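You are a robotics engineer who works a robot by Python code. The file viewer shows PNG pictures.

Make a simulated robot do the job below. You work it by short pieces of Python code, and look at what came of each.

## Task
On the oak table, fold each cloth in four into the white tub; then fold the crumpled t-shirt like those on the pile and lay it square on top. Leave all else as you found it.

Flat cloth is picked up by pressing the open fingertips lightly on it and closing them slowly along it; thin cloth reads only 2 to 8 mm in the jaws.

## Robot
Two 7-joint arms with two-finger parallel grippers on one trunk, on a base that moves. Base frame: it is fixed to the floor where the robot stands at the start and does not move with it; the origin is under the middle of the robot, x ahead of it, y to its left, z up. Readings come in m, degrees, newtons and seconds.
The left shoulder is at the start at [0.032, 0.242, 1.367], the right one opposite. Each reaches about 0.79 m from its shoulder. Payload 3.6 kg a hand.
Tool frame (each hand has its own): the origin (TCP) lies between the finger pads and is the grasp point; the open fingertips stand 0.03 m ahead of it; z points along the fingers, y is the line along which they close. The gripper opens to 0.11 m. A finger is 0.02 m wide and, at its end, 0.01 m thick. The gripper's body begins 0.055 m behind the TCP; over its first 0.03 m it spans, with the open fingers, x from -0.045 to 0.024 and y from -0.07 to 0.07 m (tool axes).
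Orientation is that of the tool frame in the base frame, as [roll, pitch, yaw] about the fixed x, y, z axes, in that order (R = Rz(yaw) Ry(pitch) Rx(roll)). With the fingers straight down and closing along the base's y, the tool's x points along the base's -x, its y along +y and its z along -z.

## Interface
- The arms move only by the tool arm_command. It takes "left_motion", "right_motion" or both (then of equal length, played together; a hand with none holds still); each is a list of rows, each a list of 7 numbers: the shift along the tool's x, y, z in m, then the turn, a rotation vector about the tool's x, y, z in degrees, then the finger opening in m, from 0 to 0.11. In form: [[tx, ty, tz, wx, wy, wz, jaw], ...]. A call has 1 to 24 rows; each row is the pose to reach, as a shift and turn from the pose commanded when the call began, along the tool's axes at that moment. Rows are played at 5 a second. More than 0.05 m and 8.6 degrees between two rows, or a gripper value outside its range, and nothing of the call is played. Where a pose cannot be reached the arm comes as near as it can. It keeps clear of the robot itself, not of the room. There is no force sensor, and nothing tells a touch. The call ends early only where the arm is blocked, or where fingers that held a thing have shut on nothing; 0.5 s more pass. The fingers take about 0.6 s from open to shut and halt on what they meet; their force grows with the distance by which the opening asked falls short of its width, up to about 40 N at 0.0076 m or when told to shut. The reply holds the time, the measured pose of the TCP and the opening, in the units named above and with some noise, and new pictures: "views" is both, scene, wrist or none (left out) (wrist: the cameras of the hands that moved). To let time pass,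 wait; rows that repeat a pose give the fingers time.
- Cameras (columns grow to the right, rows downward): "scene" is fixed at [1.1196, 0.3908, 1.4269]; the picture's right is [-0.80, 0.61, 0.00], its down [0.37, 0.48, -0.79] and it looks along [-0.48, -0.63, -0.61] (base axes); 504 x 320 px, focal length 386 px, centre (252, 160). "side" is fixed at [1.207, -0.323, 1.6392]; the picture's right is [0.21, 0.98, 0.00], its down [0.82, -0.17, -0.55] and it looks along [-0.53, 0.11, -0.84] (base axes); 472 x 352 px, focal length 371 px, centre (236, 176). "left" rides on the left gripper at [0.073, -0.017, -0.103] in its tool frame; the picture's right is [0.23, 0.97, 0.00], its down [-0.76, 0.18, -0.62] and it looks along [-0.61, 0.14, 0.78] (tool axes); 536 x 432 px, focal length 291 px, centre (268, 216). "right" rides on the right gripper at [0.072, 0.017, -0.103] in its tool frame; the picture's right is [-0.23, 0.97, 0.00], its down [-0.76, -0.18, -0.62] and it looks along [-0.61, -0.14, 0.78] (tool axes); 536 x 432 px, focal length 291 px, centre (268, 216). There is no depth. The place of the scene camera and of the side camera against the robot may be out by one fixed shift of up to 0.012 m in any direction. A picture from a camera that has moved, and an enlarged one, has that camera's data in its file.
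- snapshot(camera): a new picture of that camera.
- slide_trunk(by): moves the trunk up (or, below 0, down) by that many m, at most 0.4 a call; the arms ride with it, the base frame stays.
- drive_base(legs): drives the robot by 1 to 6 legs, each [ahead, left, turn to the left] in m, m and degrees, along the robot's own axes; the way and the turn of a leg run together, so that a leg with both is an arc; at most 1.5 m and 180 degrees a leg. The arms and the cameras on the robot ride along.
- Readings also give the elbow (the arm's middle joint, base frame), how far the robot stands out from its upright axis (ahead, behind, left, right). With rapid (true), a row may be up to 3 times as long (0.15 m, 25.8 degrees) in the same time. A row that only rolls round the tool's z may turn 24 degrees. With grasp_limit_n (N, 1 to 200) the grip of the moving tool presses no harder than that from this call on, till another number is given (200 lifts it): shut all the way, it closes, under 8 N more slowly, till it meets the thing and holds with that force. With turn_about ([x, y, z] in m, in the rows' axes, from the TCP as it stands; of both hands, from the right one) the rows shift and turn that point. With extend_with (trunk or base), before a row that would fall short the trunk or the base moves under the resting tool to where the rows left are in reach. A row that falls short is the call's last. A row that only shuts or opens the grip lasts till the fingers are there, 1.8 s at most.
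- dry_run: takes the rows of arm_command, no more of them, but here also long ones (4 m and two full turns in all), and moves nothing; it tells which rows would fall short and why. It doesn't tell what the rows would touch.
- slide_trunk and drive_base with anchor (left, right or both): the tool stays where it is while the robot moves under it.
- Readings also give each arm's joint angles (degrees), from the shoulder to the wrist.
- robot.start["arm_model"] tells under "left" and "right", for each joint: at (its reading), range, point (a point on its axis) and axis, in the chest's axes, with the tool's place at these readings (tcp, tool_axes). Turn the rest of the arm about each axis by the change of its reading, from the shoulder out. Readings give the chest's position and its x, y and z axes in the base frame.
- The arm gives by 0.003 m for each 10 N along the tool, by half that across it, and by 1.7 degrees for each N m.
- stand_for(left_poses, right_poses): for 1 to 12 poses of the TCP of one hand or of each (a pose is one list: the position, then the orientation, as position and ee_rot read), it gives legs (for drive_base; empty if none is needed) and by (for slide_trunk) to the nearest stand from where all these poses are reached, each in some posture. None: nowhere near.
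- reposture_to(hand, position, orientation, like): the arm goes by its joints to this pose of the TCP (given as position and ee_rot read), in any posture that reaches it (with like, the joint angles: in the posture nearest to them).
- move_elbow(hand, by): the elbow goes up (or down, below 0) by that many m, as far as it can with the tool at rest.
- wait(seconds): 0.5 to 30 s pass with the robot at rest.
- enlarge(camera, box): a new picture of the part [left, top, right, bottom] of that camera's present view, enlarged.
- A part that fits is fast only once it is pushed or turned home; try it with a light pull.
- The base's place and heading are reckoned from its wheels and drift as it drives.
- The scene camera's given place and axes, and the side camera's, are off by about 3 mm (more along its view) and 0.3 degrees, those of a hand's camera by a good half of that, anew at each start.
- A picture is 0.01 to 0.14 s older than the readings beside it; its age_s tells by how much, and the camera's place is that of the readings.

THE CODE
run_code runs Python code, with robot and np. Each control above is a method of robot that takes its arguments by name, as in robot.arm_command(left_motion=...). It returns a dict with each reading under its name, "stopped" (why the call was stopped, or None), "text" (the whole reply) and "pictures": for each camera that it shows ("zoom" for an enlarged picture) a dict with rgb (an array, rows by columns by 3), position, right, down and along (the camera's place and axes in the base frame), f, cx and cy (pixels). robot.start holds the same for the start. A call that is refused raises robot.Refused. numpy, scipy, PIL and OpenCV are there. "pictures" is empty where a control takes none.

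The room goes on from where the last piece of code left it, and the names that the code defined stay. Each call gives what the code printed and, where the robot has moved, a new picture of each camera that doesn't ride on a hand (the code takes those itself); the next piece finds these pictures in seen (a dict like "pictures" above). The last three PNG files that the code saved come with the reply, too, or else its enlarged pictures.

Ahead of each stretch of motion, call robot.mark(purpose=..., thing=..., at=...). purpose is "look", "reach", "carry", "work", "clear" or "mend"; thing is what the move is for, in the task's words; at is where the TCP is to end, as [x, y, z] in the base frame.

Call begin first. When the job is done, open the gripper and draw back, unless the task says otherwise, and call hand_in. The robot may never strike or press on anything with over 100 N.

Request:
begin()

```text
The code runs in /workdir/runs/start0.
time: 0.0
left_position: [0.4501, 0.1399, 1.0328]
left_ee_rot: [179.9, -0.3, -179.8]
left_width: 0.1099
left_joint angles: [41.7, 19.2, -43.8, 93.6, 96.5, -141.2, 100.6]
left_elbow: [0.2409, 0.3249, 1.149]
right_position: [0.3976, -0.2509, 0.9833]
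right_ee_rot: [179.7, -0.3, -179.8]
right_width: 0.1099
right_joint angles: [17.1, 20.2, -16.1, 104.5, 145.7, 147.6, 141.6]
right_elbow: [0.1361, -0.3421, 1.0891]
trunk travel left (down, up): [-0.481, 0.282]
robot x, y, heading: [0.0015, -0.0007, 0.0]
stands out: [0.5, 0.28, 0.4, 0.41]
chest position: [0.0128, -0.0002, 1.3672]
chest axes: [[0.9994, 0.0, -0.0347], [0.0, 1.0, 0.0], [0.0347, 0.0, 0.9994]]
at 0 s; pictures: scene, side
```

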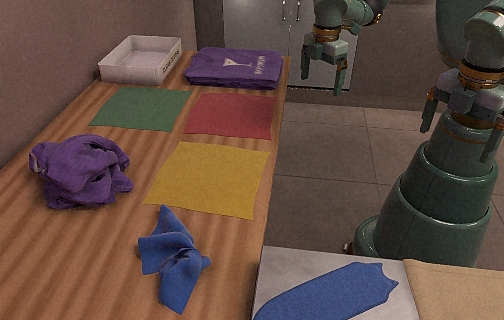

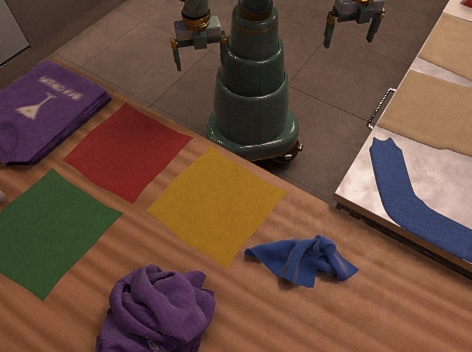

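```python
from PIL import Image
import json
print(robot.start.keys())
for k,v in robot.start['pictures'].items():
    print(k,{a:b for a,b in v.items() if a!='rgb'})
print(json.dumps(robot.start['arm_model'],default=lambda o:o.tolist()))
def save(p,name,s=2):
    im=Image.fromarray(p['rgb']); im=im.resize((im.width*s,im.height*s),Image.LANCZOS); im.save(name)
S0=robot.start['pictures']
save(S0['scene'],'a.png',3); save(S0['side'],'b.png',3)
l=robot.snapshot(camera='left'); r=robot.snapshot(camera='right')
L0=l['pictures']['left'];R0=r['pictures']['right']
Image.fromarray(np.hstack([L0['rgb'],R0['rgb']])).resize((2144//1,864//1)).save('c.png')
```

```text
dict_keys(['stopped', 'text', 'time', 'left_position', 'left_ee_rot', 'left_width', 'left_joint angles', 'left_elbow', 'right_position', 'right_ee_rot', 'right_width', 'right_joint angles', 'right_elbow', 'trunk travel left (down, up)', 'robot x, y, heading', 'stands out', 'chest position', 'chest axes', 'pictures', 'arm_model'])
scene {'position': array([1.1196, 0.3908, 1.4269]), 'right': array([-0.7957,  0.6057,  0.    ]), 'down': array([ 0.3685,  0.484 , -0.7937]), 'along': array([-0.4808, -0.6315, -0.6083]), 'f': 386.0, 'cx': 252.0, 'cy': 160.0, 'age_s': 0.04}
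right {'position': array([ 0.3248, -0.2351,  1.0874]), 'right': array([0.223 , 0.9748, 0.0029]), 'down': array([ 0.7658, -0.177 ,  0.6183]), 'along': array([ 0.6033, -0.1356, -0.7859]), 'f': 291.1, 'cx': 268.0, 'cy': 216.0, 'age_s': 0.045}
left {'position': array([0.3776, 0.1232, 1.1353]), 'right': array([-0.2303,  0.9731,  0.0014]), 'down': array([0.764 , 0.1799, 0.6197]), 'along': array([ 0.6028,  0.1438, -0.7849]), 'f': 291.1, 'cx': 268.0, 'cy': 216.0, 'age_s': 0.047}
side {'position': array([ 1.207 , -0.323 ,  1.6392]), 'right': array([0.2051, 0.9787, 0.    ]), 'down': array([ 0.8202, -0.1719, -0.5457]), 'along': array([-0.5341,  0.1119, -0.838 ]), 'f': 370.9, 'cx': 236.0, 'cy': 176.0, 'age_s': 0.055}
{"left": {"at": [41.72, 19.21, -43.83, 93.57, 96.5, -141.24, 100.62], "range": [[-66.0, 170.0], [-23.0, 147.0], [-147.0, 147.0], [2.0, 144.0], [-164.0, 164.0], [-164.0, 164.0], [-172.0, 172.0]], "point": [[0.0195, 0.1737, 0.0002], [0.0195, 0.2417, 0.0002], [0.0783, 0.2725, -0.0657], [0.2357, 0.3253, -0.2106], [0.3151, 0.2717, -0.1979], [0.4423, 0.1398, -0.1287], [0.444, 0.1399, -0.1837]], "axis": [[0.0, -1.0, 0.0], [0.7462, 0.0, 0.6657], [-0.6287, -0.329, 0.7046], [-0.3587, -0.6813, -0.6381], [-0.6495, 0.6731, -0.3535], [-0.8665, 0.156, 0.4742], [-0.0305, -0.0014, 0.9995]], "slides": [false, false, false, false, false, false, false], "tcp": [0.4481, 0.1401, -0.3186], "tool_axes": [[-0.9995, -0.0033, -0.0305], [-0.0034, 1.0, 0.0013], [0.0305, 0.0014, -0.9995]]}, "right": {"at": [17.06, 20.17, -16.11, 104.55, 145.66, 147.58, 141.57], "range": [[-66.0, 170.0], [-23.0, 147.0], [-147.0, 147.0], [2.0, 144.0], [-164.0, 164.0], [-164.0, 164.0], [-172.0, 172.0]], "point": [[0.0195, -0.1736, 0.0002], [0.0195, -0.2417, 0.0003], [0.0453, -0.274, -0.0837], [0.1331, -0.3417, -0.2741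], [0.2258, -0.3183, -0.2603], [0.3917, -0.2519, -0.18], [0.3933, -0.2516, -0.235]], "axis": [[0.0, -1.0, 0.0], [-0.9559, 0.0, -0.2937], [0.2757, -0.3448, -0.8973], [0.168, -0.9018, 0.3981], [0.8469, 0.3388, 0.4099], [0.5499, 0.6832, -0.4805], [0.0298, 0.0052, -0.9995]], "slides": [false, false, false, false, false, false, false], "tcp": [0.3973, -0.2509, -0.3699], "tool_axes": [[-0.9996, -0.0043, -0.0298], [-0.0044, 1.0, 0.0051], [0.0298, 0.0052, -0.9995]]}}
at 0 s; pictures: a.png, b.png
```

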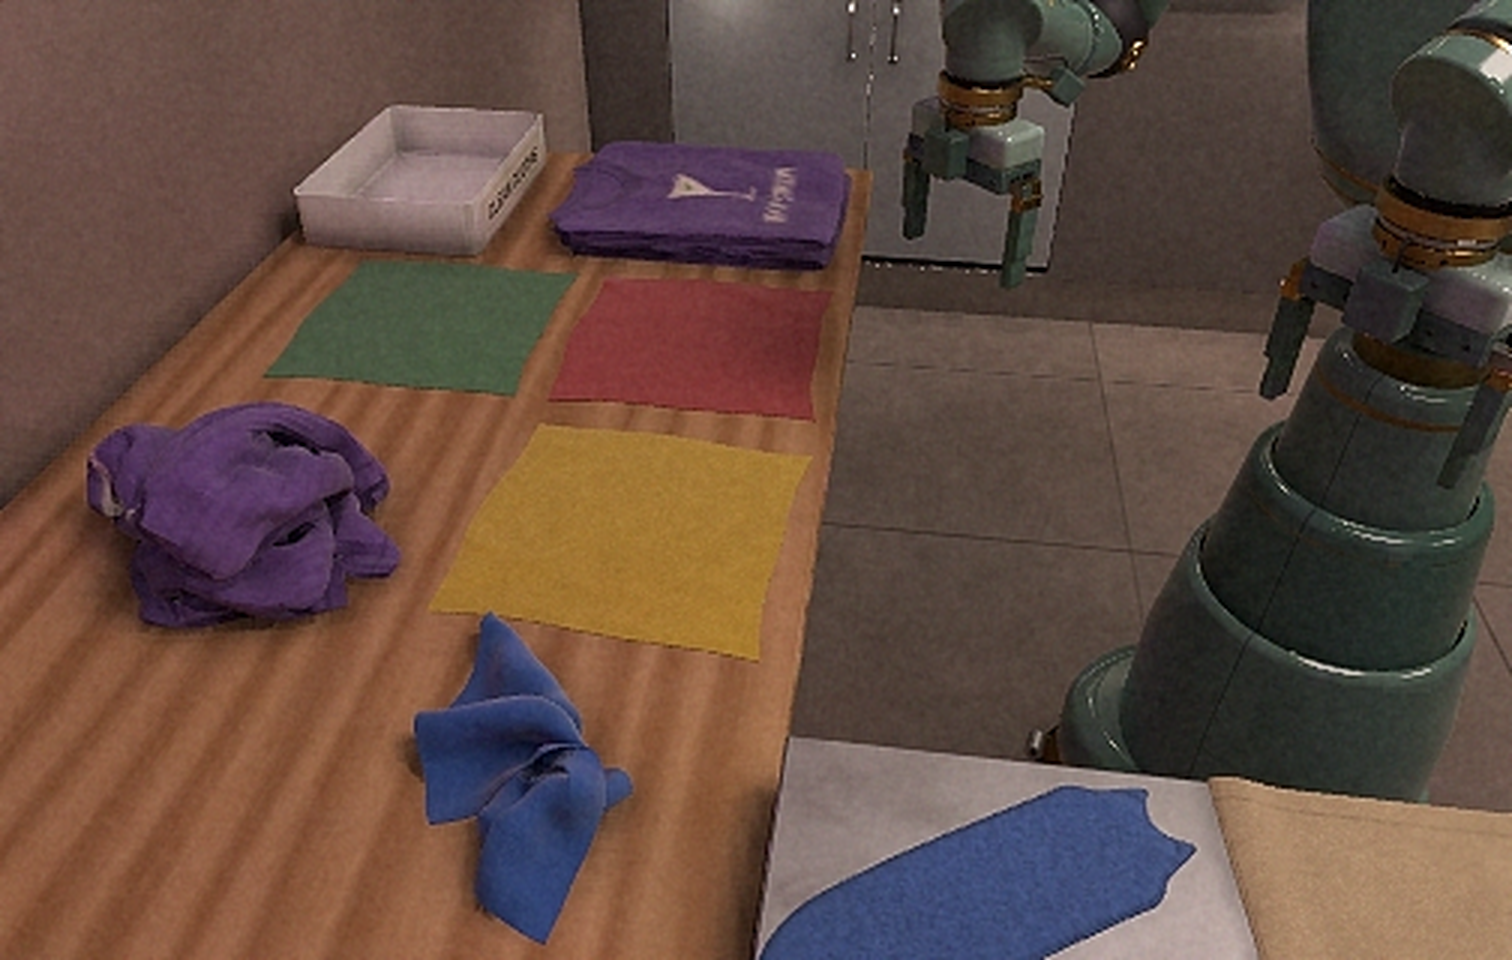

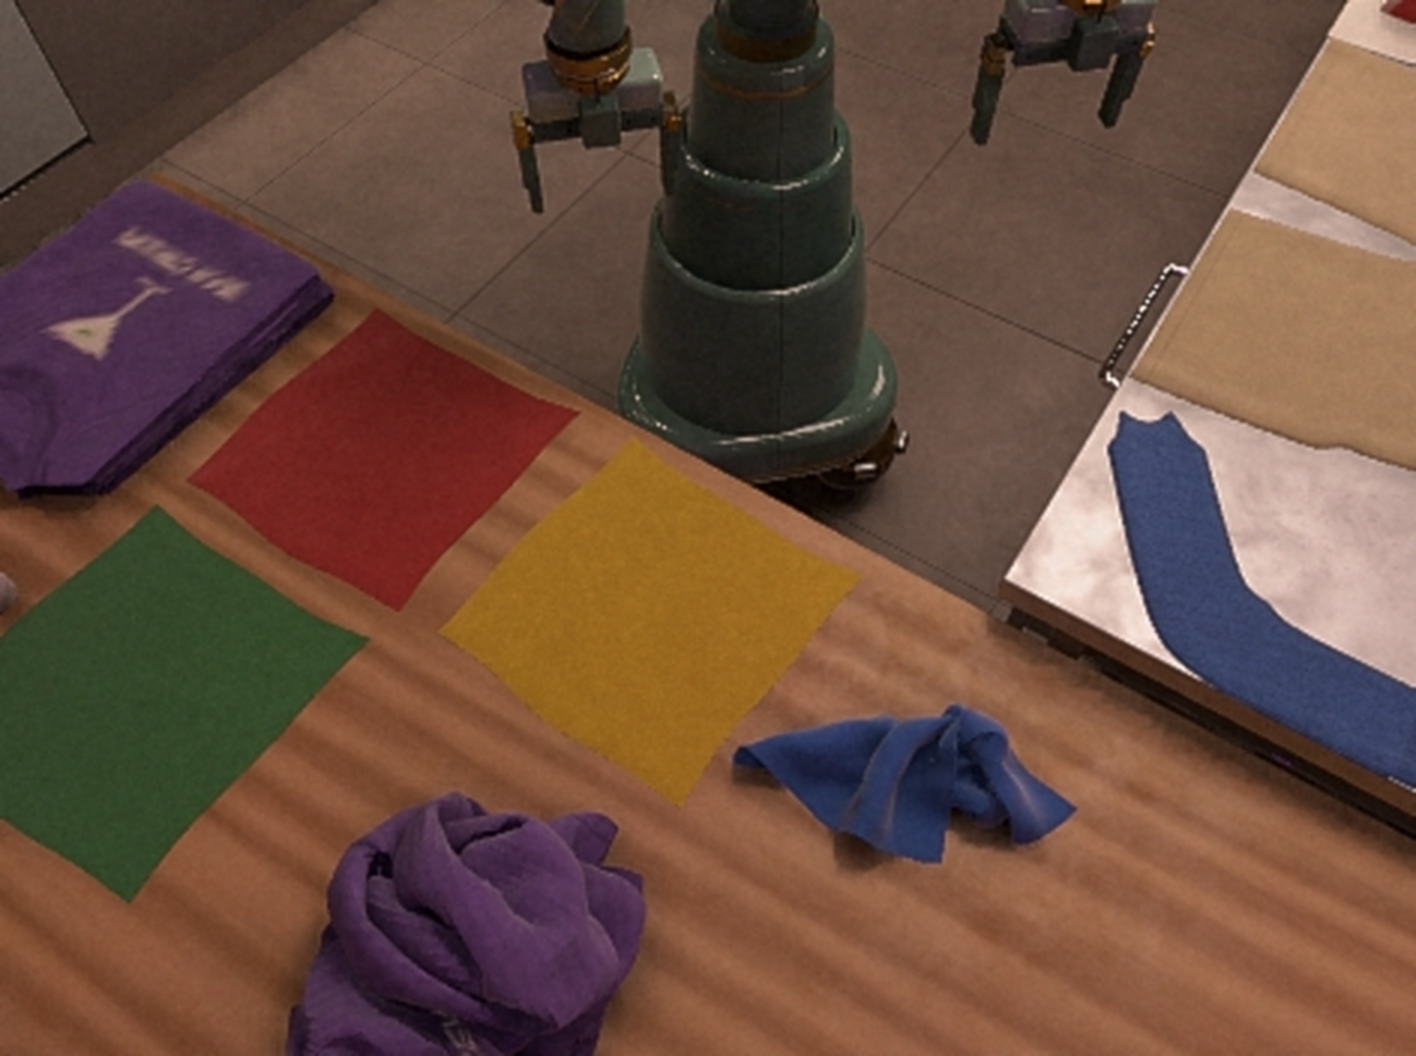

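View /workdir/runs/start0/c.png

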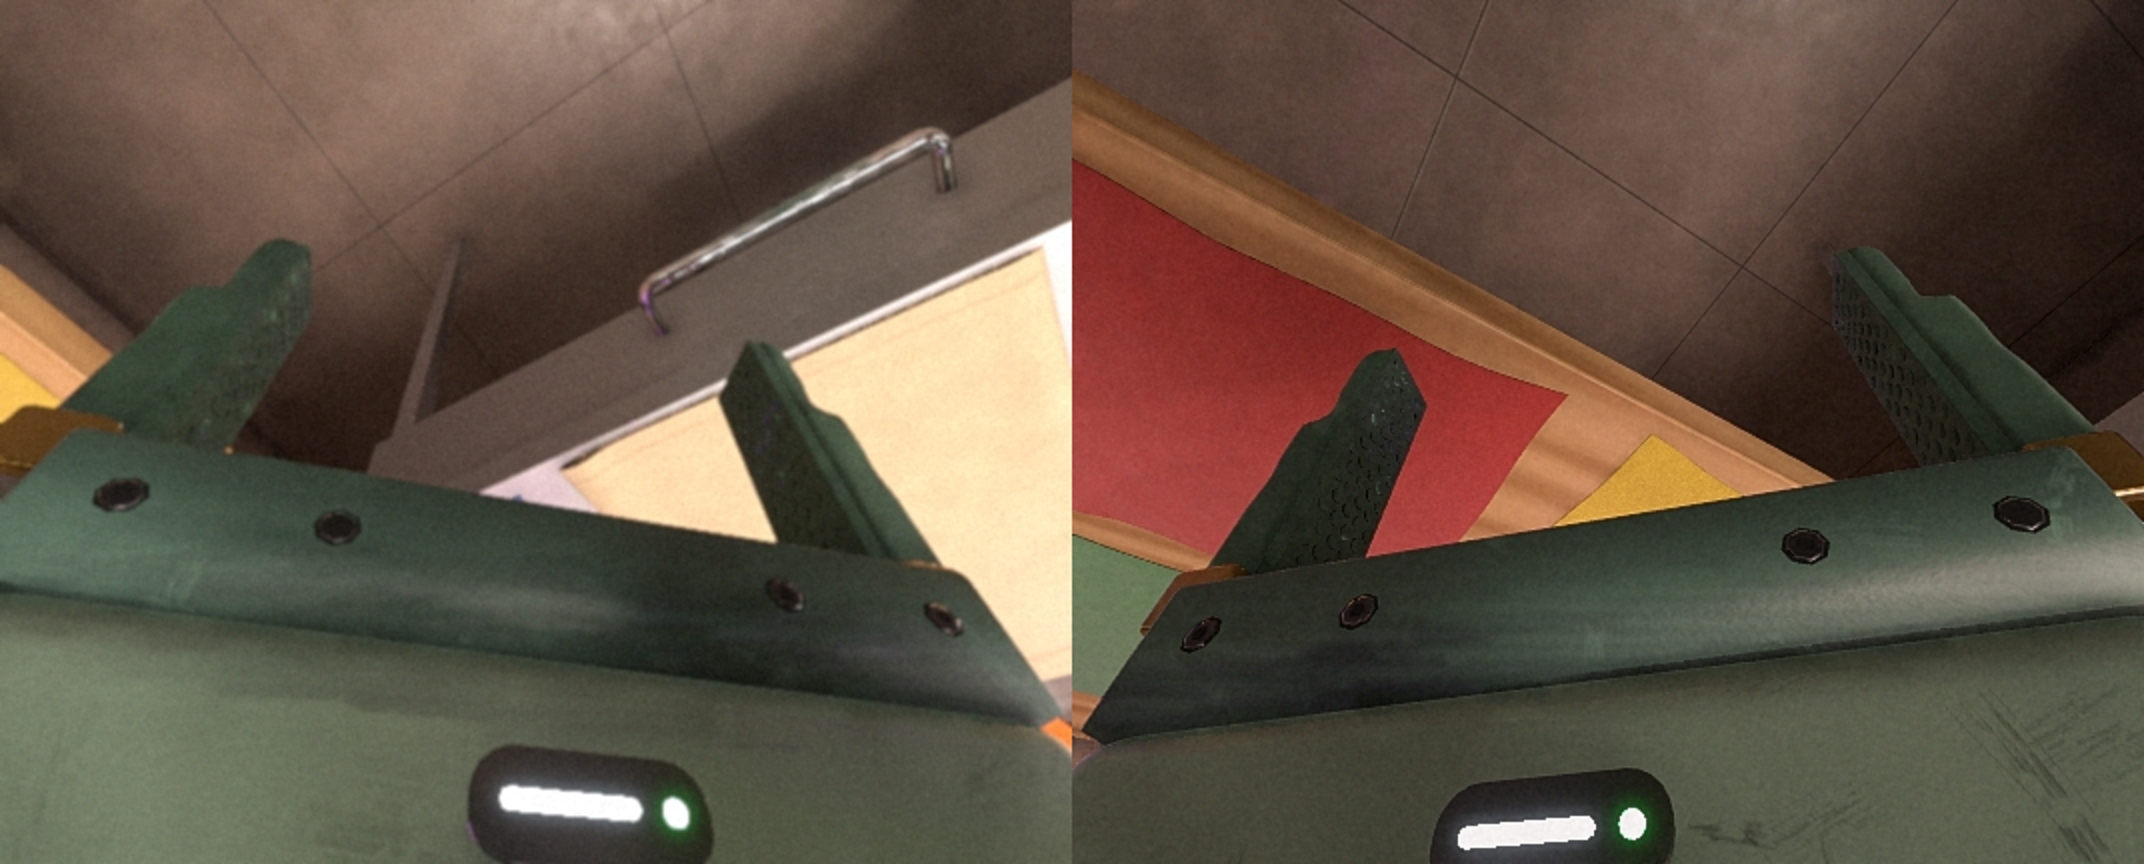

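```python
import cv2
from scipy.spatial.transform import Rotation as Rot
np.set_printoptions(precision=4,suppress=True,linewidth=150)
def ray(p,u,v):
    d=p['along']+p['right']*(u-p['cx'])/p['f']+p['down']*(v-p['cy'])/p['f']
    return np.array(p['position']),d/np.linalg.norm(d)
def tri(*obs):
    A=np.zeros((3,3));b=np.zeros(3);rs=[]
    for p,u,v in obs:
        o,d=ray(p,u,v);M=np.eye(3)-np.outer(d,d);A+=M;b+=M@o;rs.append((o,M))
    x=np.linalg.solve(A,b)
    return x,[np.linalg.norm(M@(x-o)) for o,M in rs]
def onz(p,u,v,z):
    o,d=ray(p,u,v);return o+d*(z-o[2])/d[2]
def proj(p,X):
    X=np.asarray(X,float)-p['position'];z=X@p['along']
    return np.stack([p['cx']+p['f']*(X@p['right'])/z,p['cy']+p['f']*(X@p['down'])/z],-1)
sc,sd=S0['scene'],S0['side']
pairs={'y1':((812,456),(634,439)),'y2':((759,660),(861,576)),'y3':((429,610),(681,806)),'y4':((541,424),(440,632)),
'r1':((833,292),(377,310)),'r2':((815,420),(580,411)),'r3':((549,401),(399,611)),'r4':((605,279),(188,481)),
'g1':((578,274),(157,505)),'g2':((516,396),(371,638)),'g3':((265,376),(130,903))}
for k,(a,b) in pairs.items():
    x,e=tri((sc,a[0]/3,a[1]/3),(sd,b[0]/3,b[1]/3));print(k,x,np.round(e,4))
print('r2 w/ hand',tri((sc,815/3,420/3),(sd,580/3,411/3),(R0,(1568-1072)/2,395/2)))
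print('y1 w/ hand',tri((sc,812/3,456/3),(sd,634/3,439/3),(R0,(1651-1072)/2,434/2)))
```

```text
y1 [ 0.5595 -0.2591  0.7992] [0.0009 0.0009]
y2 [ 0.749  -0.0892  0.795 ] [0.0027 0.0027]
y3 [ 0.9226 -0.284   0.7992] [0.0035 0.0035]
y4 [ 0.7309 -0.455   0.7997] [0.0022 0.0022]
r1 [ 0.3375 -0.4907  0.7966] [0.0011 0.0011]
r2 [ 0.5167 -0.3045  0.7981] [0.0027 0.0027]
r3 [ 0.7033 -0.4881  0.7981] [0.003 0.003]
r4 [ 0.5275 -0.6705  0.8004] [0.0036 0.0036]
g1 [ 0.5489 -0.6965  0.8017] [0.0024 0.0024]
g2 [ 0.7263 -0.5122  0.8006] [0.0031 0.0031]
g3 [ 0.9115 -0.6947  0.8022] [0.0026 0.0026]
r2 w/ hand (array([ 0.5156, -0.3041,  0.7968]), [np.float64(0.0031132771847118958), np.float64(0.002713808903368847), np.float64(0.0017294962814363292)])
y1 w/ hand (array([ 0.5572, -0.2596,  0.7965]), [np.float64(0.001987800807595151), np.float64(0.0010764528600698574), np.float64(0.0012618190663280394)])
at 0 s; pictures: none, as the robot has not moved
```

```python
ZT=0.797
# table edge
e=[onz(sc,872/3,172/3,ZT),onz(sc,792/3,735/3,ZT),onz(sd,160/3,170/3,ZT),onz(sd,1000/3,610/3,ZT)]
print(np.array(e))
for i in (0,2):
    d=e[i+1]-e[i];print(np.degrees(np.arctan2(d[1],d[0])))
def ortho(p,x0,x1,y0,y1,z=ZT,res=0.001,T=None):
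    # image: up=+x, right=-y in frame T (2x3 affine: frame->base)
    xs=np.arange(x1,x0,-res);ys=np.arange(y1,y0,-res)
    X,Y=np.meshgrid(xs,ys,indexing='ij')
    P=np.stack([X,Y,np.full_like(X,z)],-1)
    if T is not None: P=T(P)
    uv=proj(p,P).astype(np.float32)
    im=cv2.remap(p['rgb'],uv[...,0]-0.5,uv[...,1]-0.5,cv2.INTER_CUBIC)
    im[((P-p['position'])@p['along'])<0.01]=0
    return im
def grid(im,x0,x1,y0,y1,res=0.001,step=0.1):
    im=im.copy();ov=im.copy()
    for x in np.arange(np.ceil(x0/step-1e-6)*step,x1+1e-6,step):
        r=int(round((x1-x)/res));cv2.line(ov,(0,r),(im.shape[1],r),(255,255,255),1)
    for y in np.arange(np.ceil(y0/step-1e-6)*step,y1+1e-6,step):
        c=int(round((y1-y)/res));cv2.line(ov,(c,0),(c,im.shape[0]),(255,255,255),1)
    im=cv2.addWeighted(im,0.75,ov,0.25,0)
    for x in np.arange(np.ceil(x0/step-1e-6)*step,x1+1e-6,step):
        r=int(round((x1-x)/res));cv2.putText(im,'%.2f'%x,(2,r-2),0,0.45,(0,255,255),1)
    for y in np.arange(np.ceil(y0/step-1e-6)*step,y1+1e-6,step):
        c=int(round((y1-y)/res));cv2.putText(im,'%.2f'%y,(c+2,12),0,0.45,(0,255,255),1)
    return im
B=(-0.4,1.5,-1.5,0.9)
Image.fromarray(grid(ortho(sc,*B,res=0.002),*B,res=0.002)).save('a.png')
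Image.fromarray(grid(ortho(sd,*B,res=0.002),*B,res=0.002)).save('b.png')
```

```text
[[ 0.0753 -0.7186  0.797 ]
 [ 0.7782 -0.0163  0.797 ]
 [ 0.064  -0.7232  0.797 ]
 [ 0.8044  0.0185  0.797 ]]
44.97403858050729
45.05148824112345
at 0 s; pictures: a.png, b.png
```

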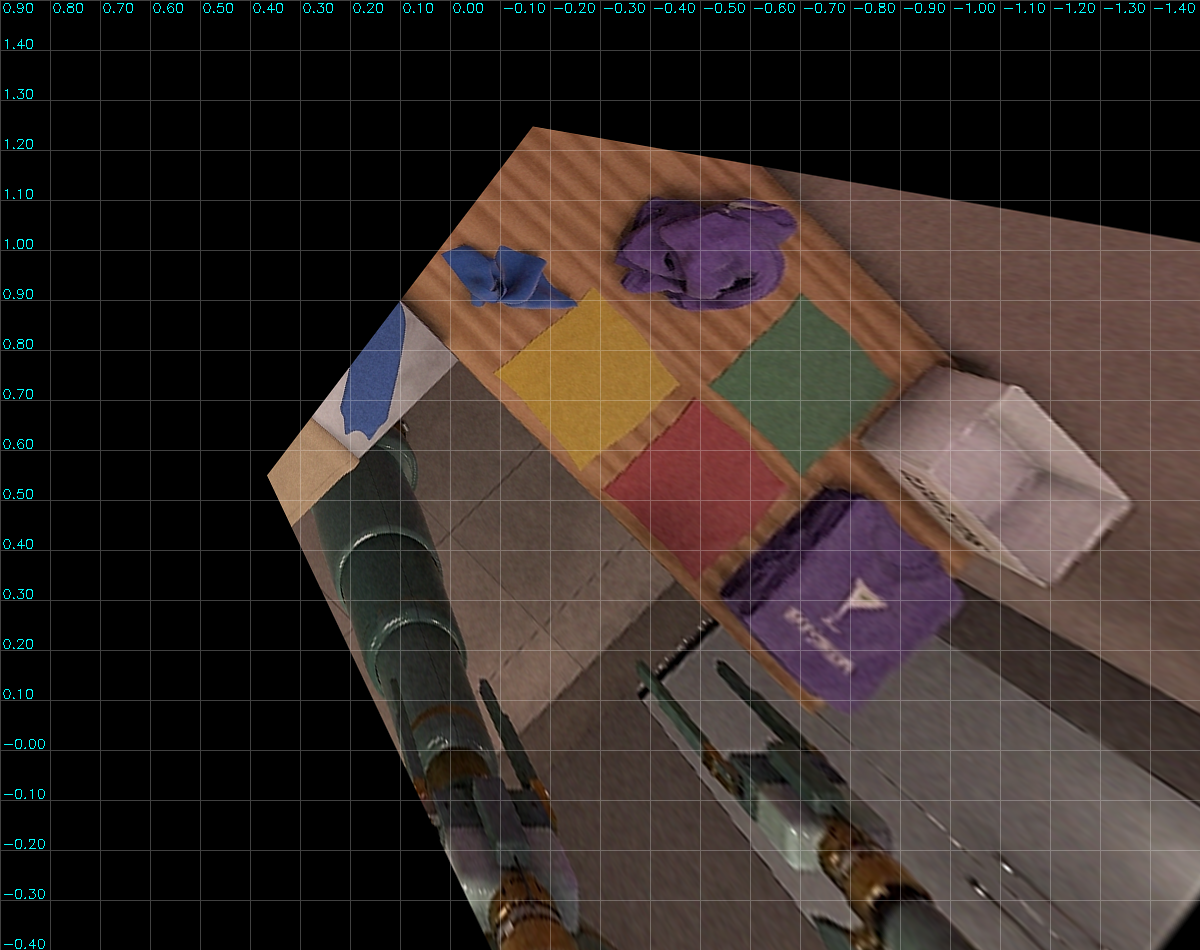

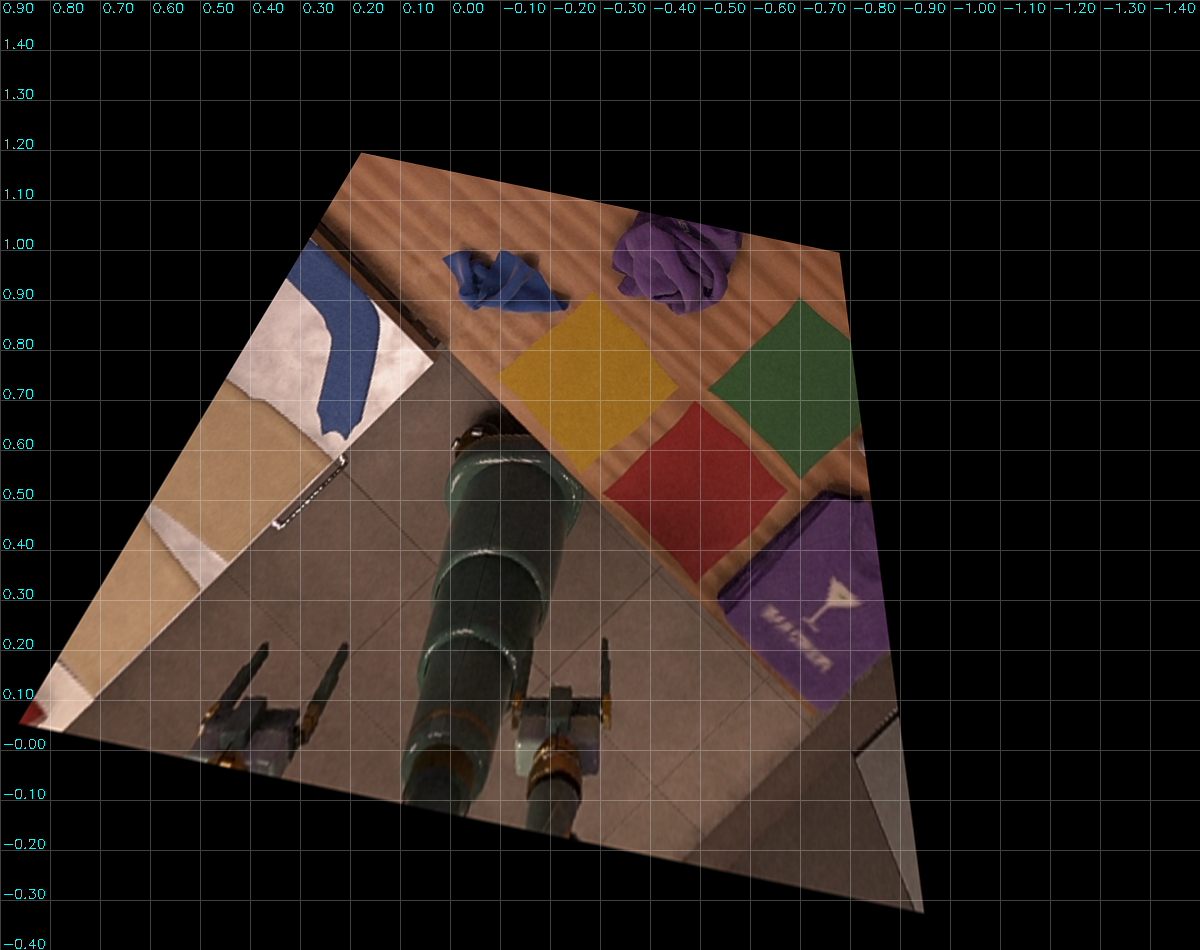

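```python
RT=Rot.from_euler('z',-45,degrees=True).as_matrix()
def T2B(P): return np.asarray(P,float)@RT.T
def B2T(P): return np.asarray(P,float)@RT
B=(0.3,1.35,-0.75,1.1)
Image.fromarray(grid(ortho(sc,*B,res=0.00125,T=T2B),*B,res=0.00125)).save('a.png')
Image.fromarray(grid(ortho(sd,*B,res=0.00125,T=T2B),*B,res=0.00125)).save('b.png')
z1=robot.enlarge(camera='scene',box=[90,25,300,100])['pictures']['zoom']
print(z1['rgb'].shape,{a:b for a,b in z1.items() if a!='rgb'})
save(z1,'c.png',2)
```

```text
(320, 504, 3) {'position': array([1.1196, 0.3908, 1.4269]), 'right': array([-0.7957,  0.6057,  0.    ]), 'down': array([ 0.3685,  0.484 , -0.7937]), 'along': array([-0.4808, -0.6315, -0.6083]), 'f': 926.4, 'cx': 388.8, 'cy': 384.0, 'age_s': 0.04}
at 0 s; pictures: a.png, b.png, c.png
```

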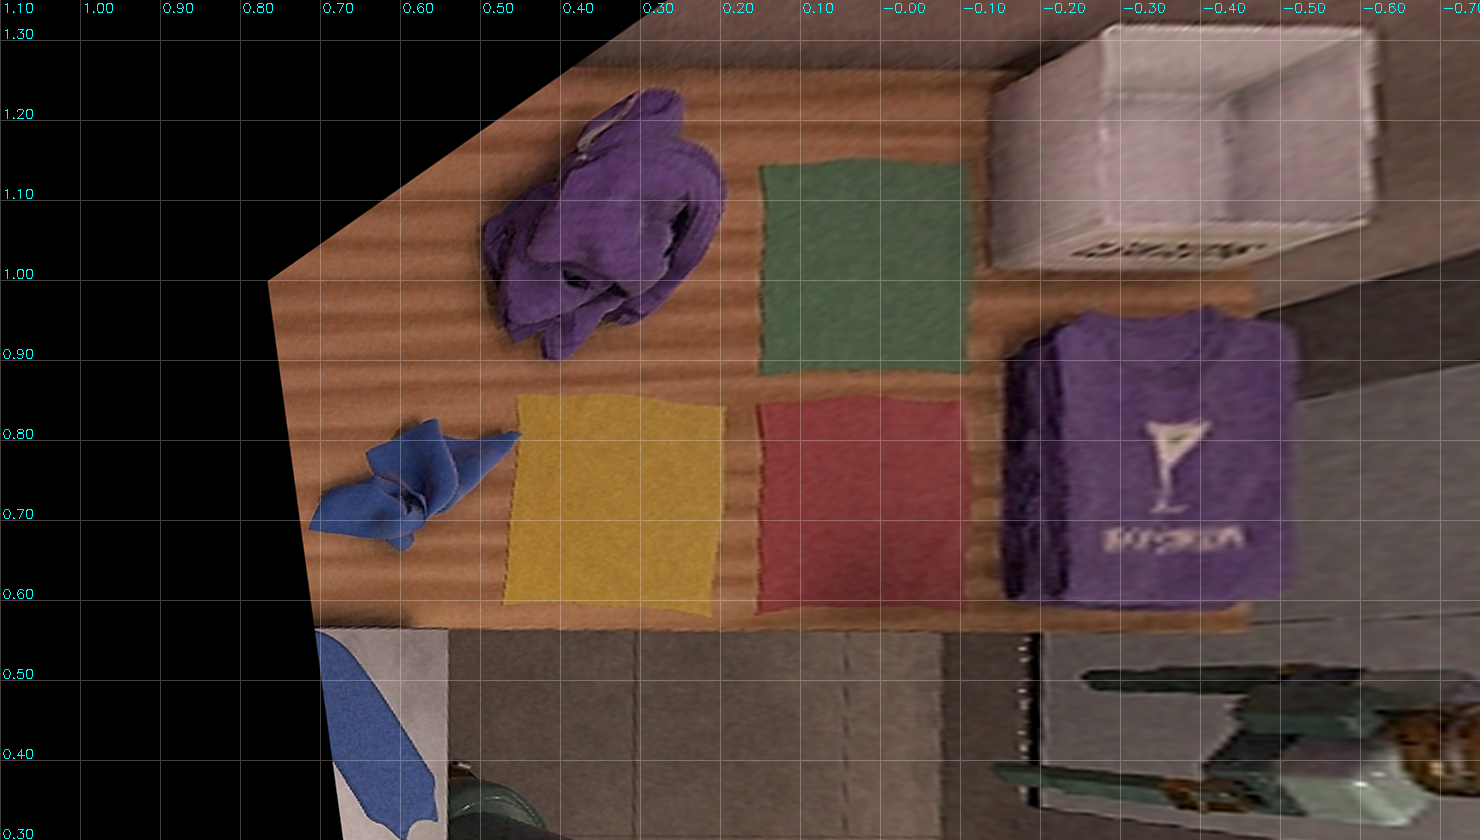

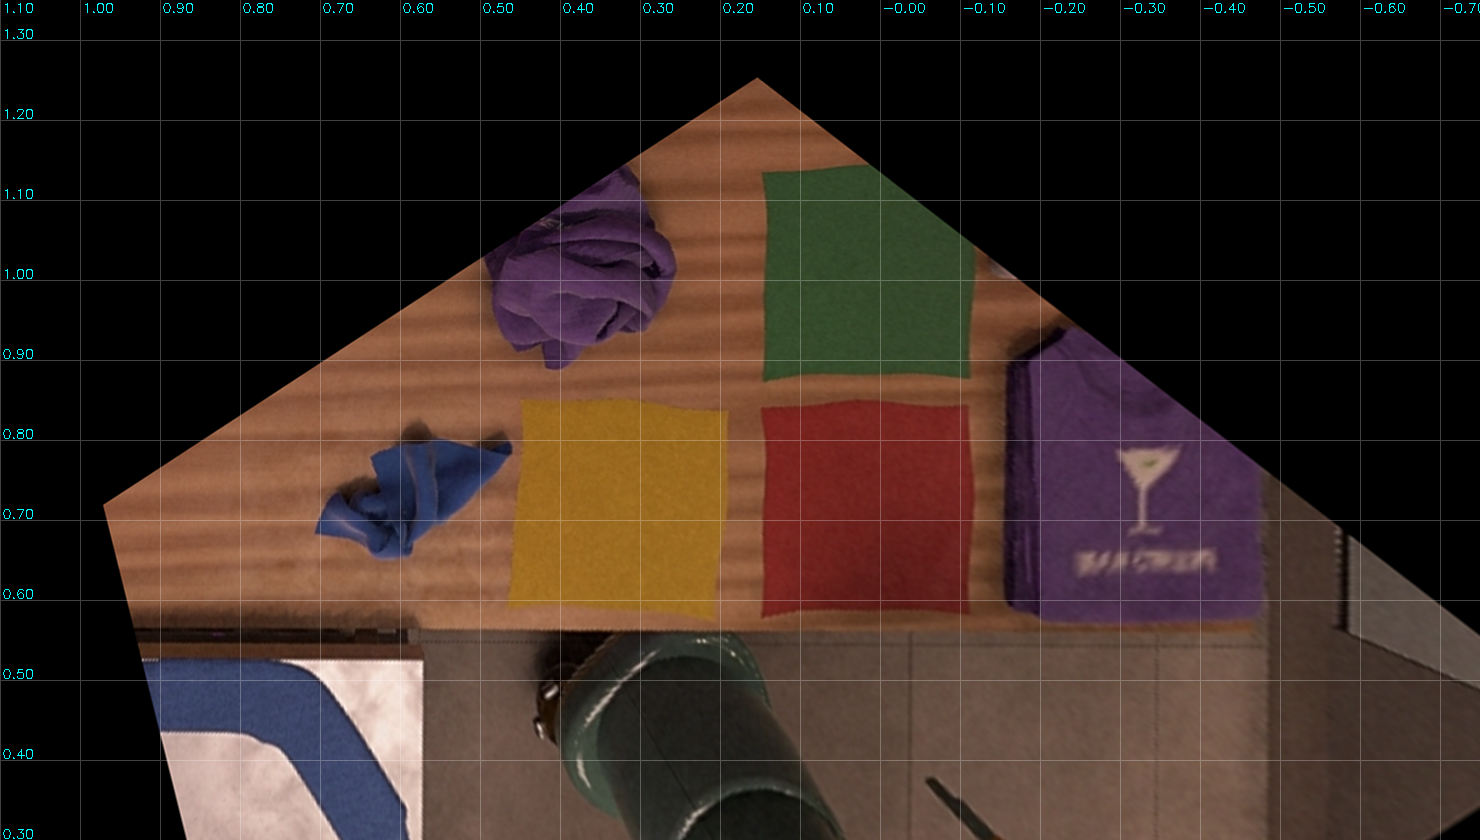

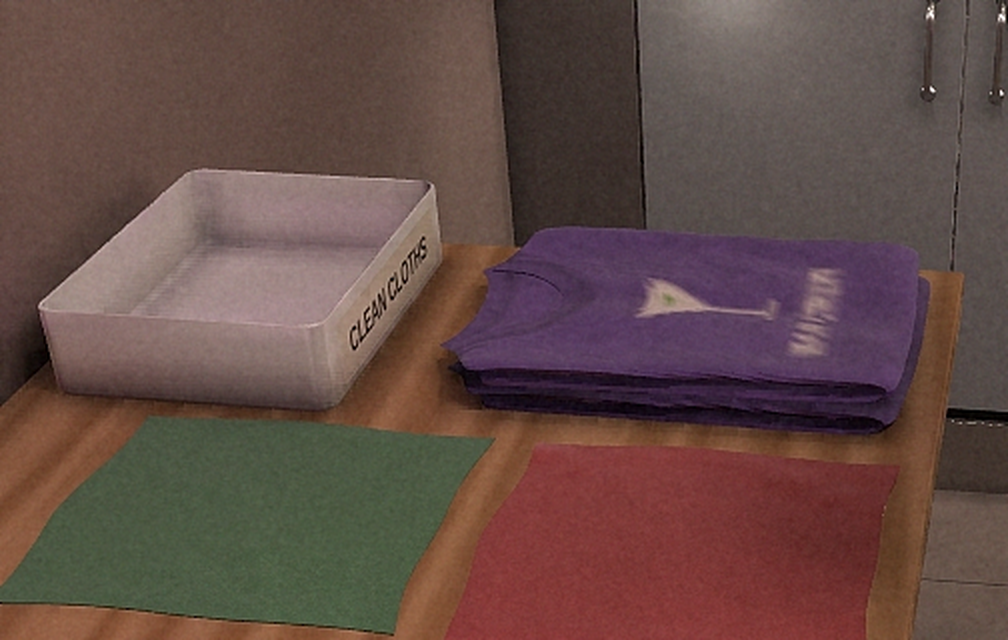

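```python
def zoom(cam,box):
    return robot.enlarge(camera=cam,box=[int(round(v)) for v in box])['pictures']['zoom']
zp1=zoom('scene',[178,35,294,108]);zp2=zoom('side',[0,50,140,170])
zs1=zoom('scene',[15,125,150,215]);zs2=zoom('side',[85,255,225,352])
zb1=zoom('scene',[100,198,260,320]);zb2=zoom('side',[235,210,370,310])
def cat(ps,name,s=2):
    ims=[cv2.resize(p['rgb'] if isinstance(p,dict) else p,None,fx=s,fy=s,interpolation=cv2.INTER_CUBIC) for p in ps]
    H=max(i.shape[0] for i in ims)
    ims=[np.pad(i,((0,H-i.shape[0]),(0,0),(0,0))) for i in ims]
    Image.fromarray(np.hstack(ims)).save(name)
def gam(im,g=0.7): return (255*(im/255.)**g).astype(np.uint8)
cat([gam(zp1['rgb']),gam(zp2['rgb'])],'a.png');cat([gam(zs1['rgb']),gam(zs2['rgb'])],'b.png');cat([gam(zb1['rgb']),gam(zb2['rgb'])],'c.png')
```

```text
at 0 s; pictures: a.png, b.png, c.png
```

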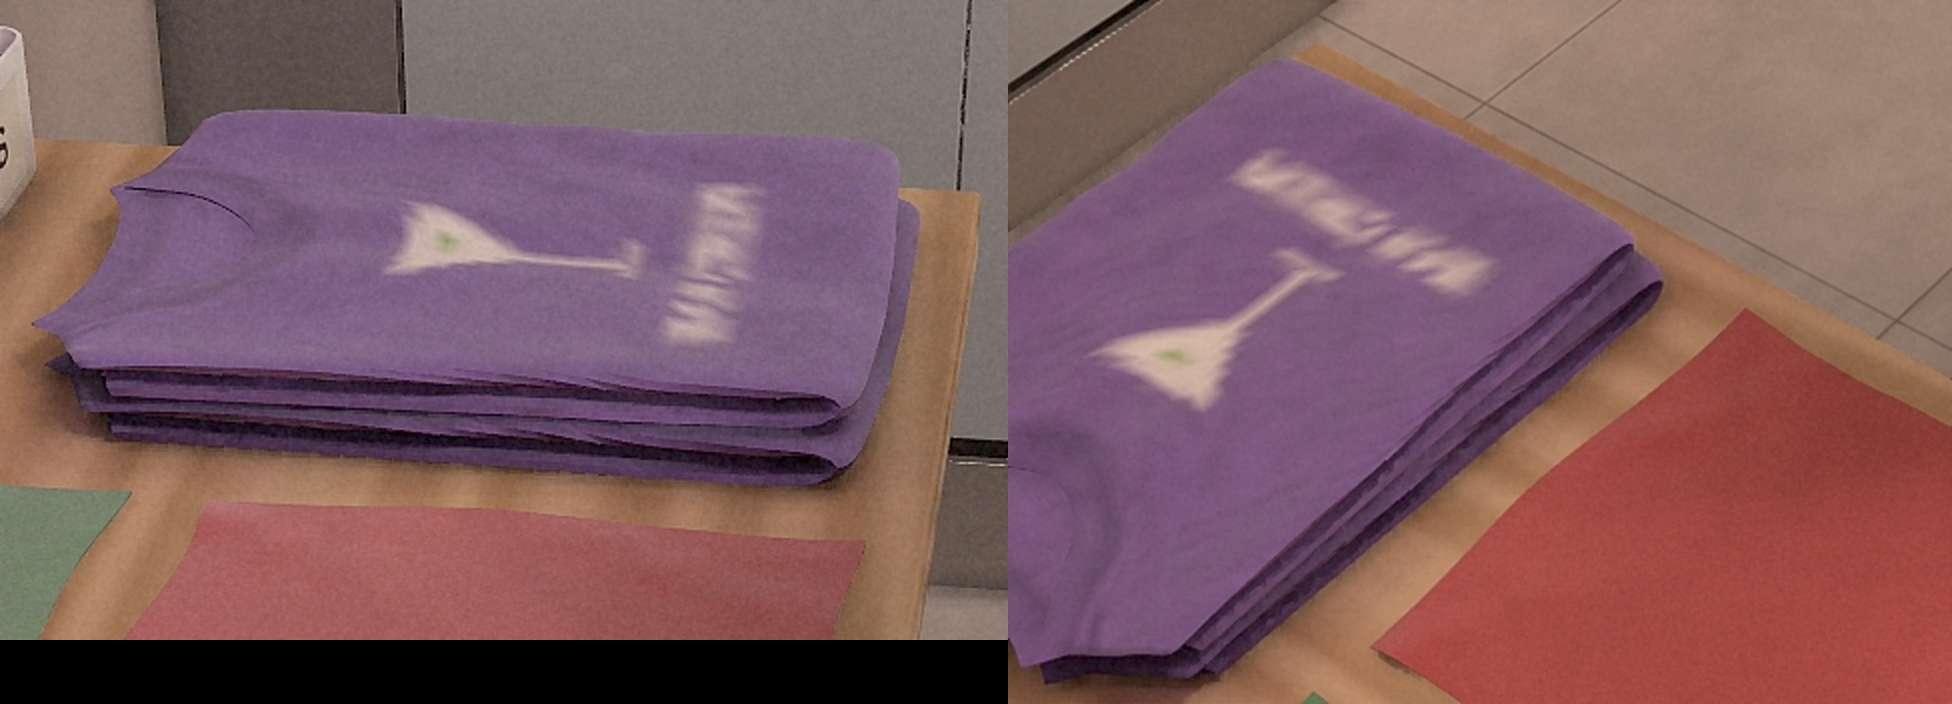

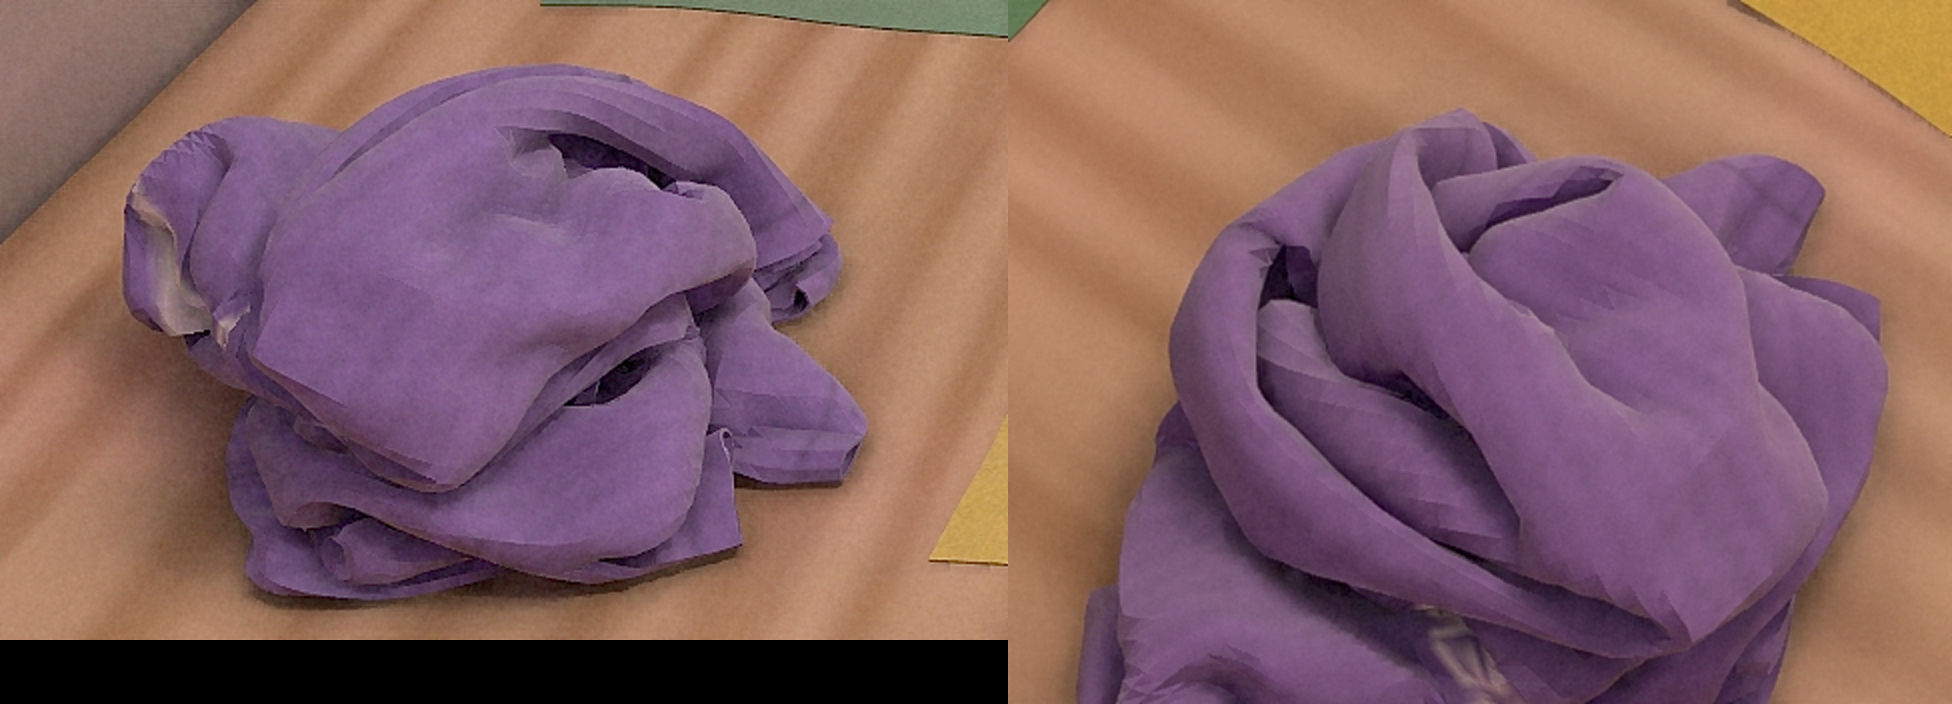

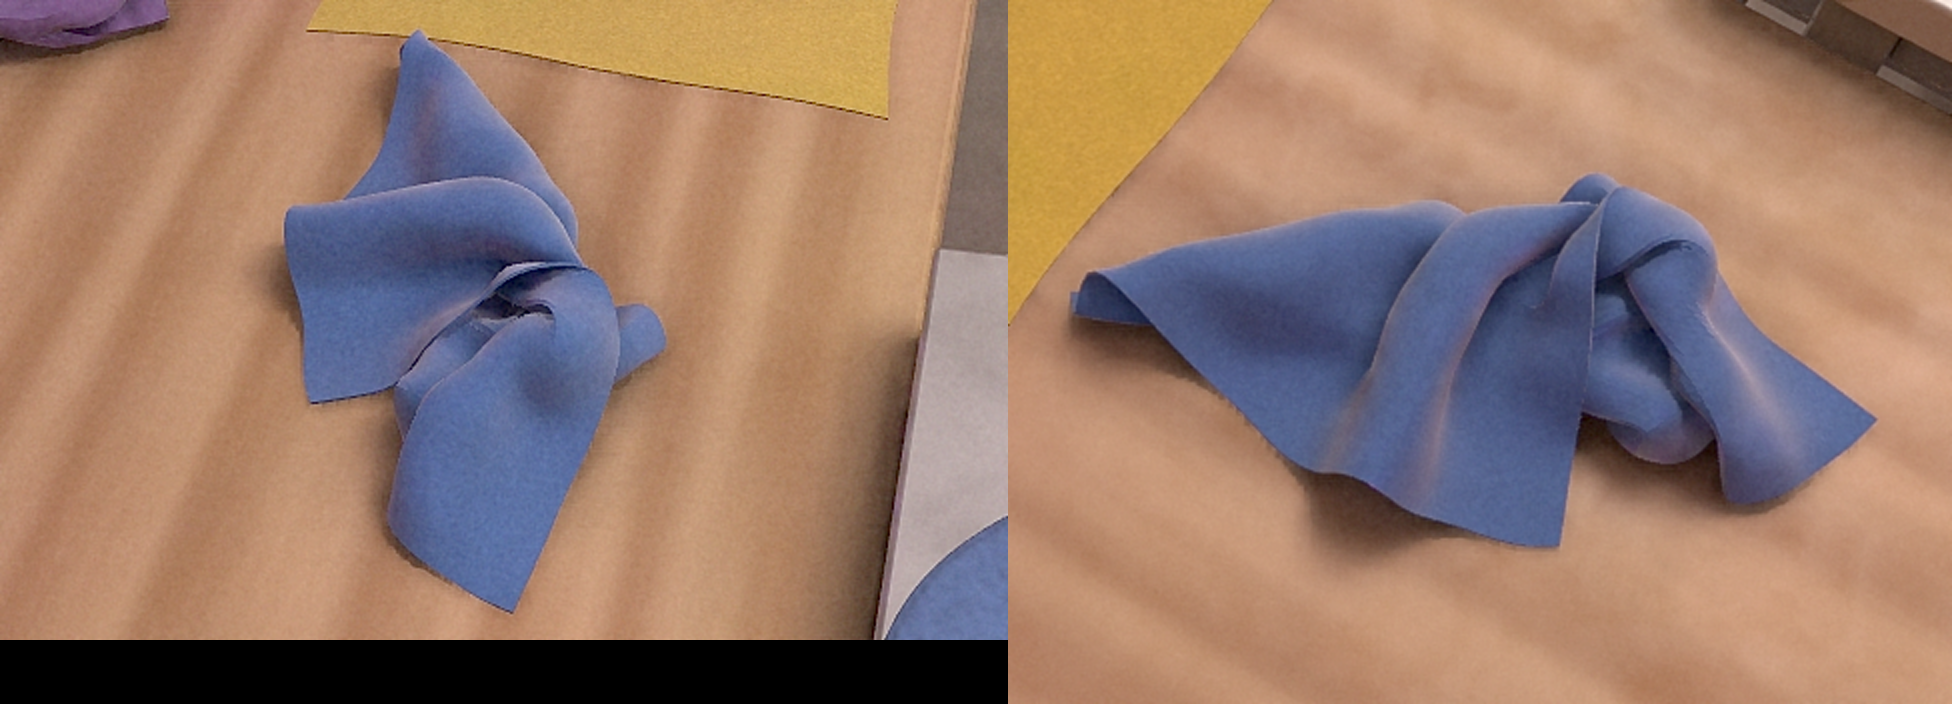

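```python
def tt(*o):
    x,e=tri(*o);return B2T(x),np.round(e,4)
print('steel corner',tt((sc,792/3,736/3),(sd,1003/3,581/3)))
print('cabinet floor',[B2T(onz(sc,u/3,v/3,0.0)) for u,v in [(860,308),(1090,322),(1300,335)]])
print('side floor',[B2T(onz(sd,u/3,v/3,0.0)) for u,v in [(160,155),(380,0),(1,255)]])
print('base outline',[B2T(onz(sd,u/3,v/3,0.15)) for u,v in [(620,390),(895,380),(760,478),(905,440)]])
# pile
print('neck corner L',tt((zp1,33/2,323/2),(zp2,(1025-1008)/2,665/2)))
print('shoulder L',tt((zp1,80/2,364/2),(zp2,(1178-1008)/2,652/2)))
print('olive',tt((zp1,447/2,241/2),(zp2,(1175-1008)/2,356/2)))
print('near L',tt((zp1,848/2,408/2),(zp2,(1633-1008)/2,243/2)))
print('near R',tt((zp1,893/2,148/2),(zp2,(1285-1008)/2,58/2)))
# tub
for z in (0.797,0.87,0.88,0.89):
    print(z,[B2T(onz(z1,u/2,v/2,z))[:2] for u,v in [(38,308),(322,326),(435,181),(195,168),(62,393),(335,409),(443,262)]])
def eul(R): return Rot.from_matrix(R).as_euler('xyz',degrees=True)
def Rm(e): return Rot.from_euler('xyz',e,degrees=True).as_matrix()
R0d=np.diag([-1.,1,-1])
def pose(p,R): return list(map(float,T2B(p)))+list(map(float,eul(RT@R)))
for a in (0.7,0.9,1.0,1.1,1.2):
    r=robot.stand_for(left_poses=[pose([a,0.15,0.83],R0d)],right_poses=[pose([a,-0.1,0.83],R0d)])
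    print(a,r['text'])
```

```text
steel corner (array([0.5578, 0.5752, 0.8408]), array([0.0012, 0.0012]))
cabinet floor [array([ 0.6017, -1.5161,  0.    ]), array([ 0.0356, -1.5218,  0.    ]), array([-0.4624, -1.5258,  0.    ])]
side floor [array([ 0.0245, -1.5381,  0.    ]), array([-0.6971, -1.5343,  0.    ]), array([ 0.4269, -1.57  ,  0.    ])]
base outline [array([ 0.1142, -0.19  ,  0.15  ]), array([-0.1673,  0.1993,  0.15  ]), array([0.1411, 0.1125, 0.15  ]), array([-0.0594,  0.2755,  0.15  ])]
neck corner L (array([ 0.9471, -0.2097,  0.8225]), array([0.0024, 0.0024]))
shoulder L (array([ 0.9071, -0.143 ,  0.8373]), array([0.0022, 0.0022]))
olive (array([ 0.785 , -0.2951,  0.8318]), array([0.0019, 0.0019]))
near L (array([ 0.5986, -0.1647,  0.8271]), array([0.0014, 0.0014]))
near R (array([ 0.6009, -0.4249,  0.8314]), array([0.0008, 0.0008]))
0.797 [array([ 1.3155, -0.2838]), array([ 1.0712, -0.281 ]), array([ 1.0726, -0.6136]), array([ 1.3126, -0.6167]), array([ 1.2271, -0.1374]), array([ 1.013 , -0.1394]), array([ 1.0106, -0.4231])]
0.87 [array([ 1.2228, -0.1271]), array([ 1.0068, -0.1247]), array([ 1.008 , -0.4187]), array([ 1.2202, -0.4214]), array([1.1446, 0.0023]), array([0.9553, 0.0005]), array([ 0.9532, -0.2503])]
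0.88 [array([ 1.2101, -0.1056]), array([ 0.998 , -0.1033]), array([ 0.9991, -0.392 ]), array([ 1.2075, -0.3947]), array([1.1333, 0.0215]), array([0.9474, 0.0197]), array([ 0.9453, -0.2266])]
0.89 [array([ 1.1974, -0.0842]), array([ 0.9891, -0.0819]), array([ 0.9903, -0.3653]), array([ 1.1949, -0.3679]), array([1.122 , 0.0406]), array([0.9395, 0.0389]), array([ 0.9374, -0.203 ])]
0.7 legs: [[0.3, -0.3, 0.0]]
by: -0.1
0.9 legs: [[0.225, -0.3, 0.0], [0.0, 0.0, -30.0]]
by: -0.3
1.0 legs: [[0.3, -0.375, 0.0], [0.0, 0.0, -30.0]]
by: -0.2
1.1 legs: None
by: None
1.2 legs: None
by: None
at 0 s; pictures: scene, side
```

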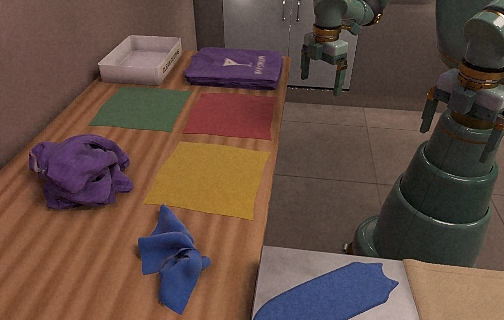

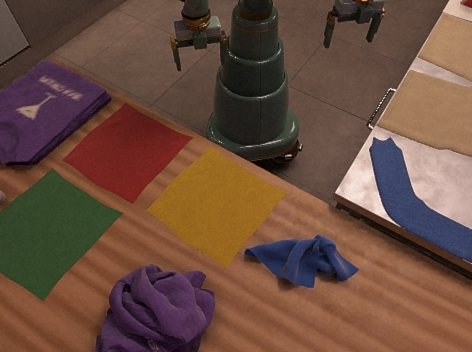

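```python
def poseB(p,R): return list(map(float,p))+list(map(float,eul(R)))
def tiltR(t,yaw=0): # fingers tilted outward (toward +x) by t
    return Rot.from_euler('z',yaw,degrees=True).as_matrix()@Rot.from_euler('y',-t,degrees=True).as_matrix()@R0d
for t in (0,30,50):
  for x in (0.3,0.4,0.5,0.55,0.6,0.65,0.7,0.75,0.8,0.9):
    r=robot.stand_for(right_poses=[poseB([x,-0.2,0.83],tiltR(t))])
    print(t,x,r['text'].replace('\n',' '))
za=zoom('scene',[330,0,504,200]);zb=zoom('side',[160,0,330,180])
def circ(im,p,z,r,c=(0,0),col=(255,255,0),s=2):
    th=np.linspace(0,2*np.pi,60);P=np.stack([c[0]+r*np.cos(th),c[1]+r*np.sin(th),np.full(60,z)],-1)
    cv2.polylines(im,[(proj(p,P)*s).astype(np.int32)],True,col,1)
ims=[]
for p in (za,zb):
    im=cv2.resize(gam(p['rgb']),None,fx=2,fy=2)
    for z in (0.6,0.7,0.8,0.9,1.0): circ(im,p,z,0.1)
    ims.append(im)
cat(ims,'a.png',1)
```

```text
0 0.3 legs: [] by: 0.0
0 0.4 legs: [] by: -0.1
0 0.5 legs: [] by: -0.2
0 0.55 legs: [] by: -0.3
0 0.6 legs: [[0.075, 0.0, 0.0]] by: -0.2
0 0.65 legs: [[0.075, 0.0, 0.0]] by: -0.3
0 0.7 legs: [[0.075, 0.0, 0.0]] by: -0.4
0 0.75 legs: [[0.225, 0.0, 0.0]] by: -0.2
0 0.8 legs: [[0.225, 0.0, 0.0]] by: -0.3
0 0.9 legs: [[0.375, 0.0, 0.0]] by: -0.2
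30 0.3 legs: [] by: 0.0
30 0.4 legs: [] by: 0.0
30 0.5 legs: [] by: -0.1
30 0.55 legs: [] by: -0.2
30 0.6 legs: [] by: -0.2
30 0.65 legs: [] by: -0.3
30 0.7 legs: [[0.075, 0.0, 0.0]] by: -0.2
30 0.75 legs: [[0.075, 0.0, 0.0]] by: -0.3
30 0.8 legs: [[0.075, 0.0, 0.0]] by: -0.4
30 0.9 legs: [[0.225, 0.0, 0.0]] by: -0.3
50 0.3 legs: [] by: 0.0
50 0.4 legs: [] by: 0.0
50 0.5 legs: [] by: -0.1
50 0.55 legs: [] by: -0.1
50 0.6 legs: [] by: -0.2
50 0.65 legs: [] by: -0.2
50 0.7 legs: [] by: -0.3
50 0.75 legs: [] by: -0.4
50 0.8 legs: [[0.075, 0.0, 0.0]] by: -0.3
50 0.9 legs: [[0.15, 0.0, 0.0]] by: -0.4
at 0 s; pictures: scene, side, a.png
```

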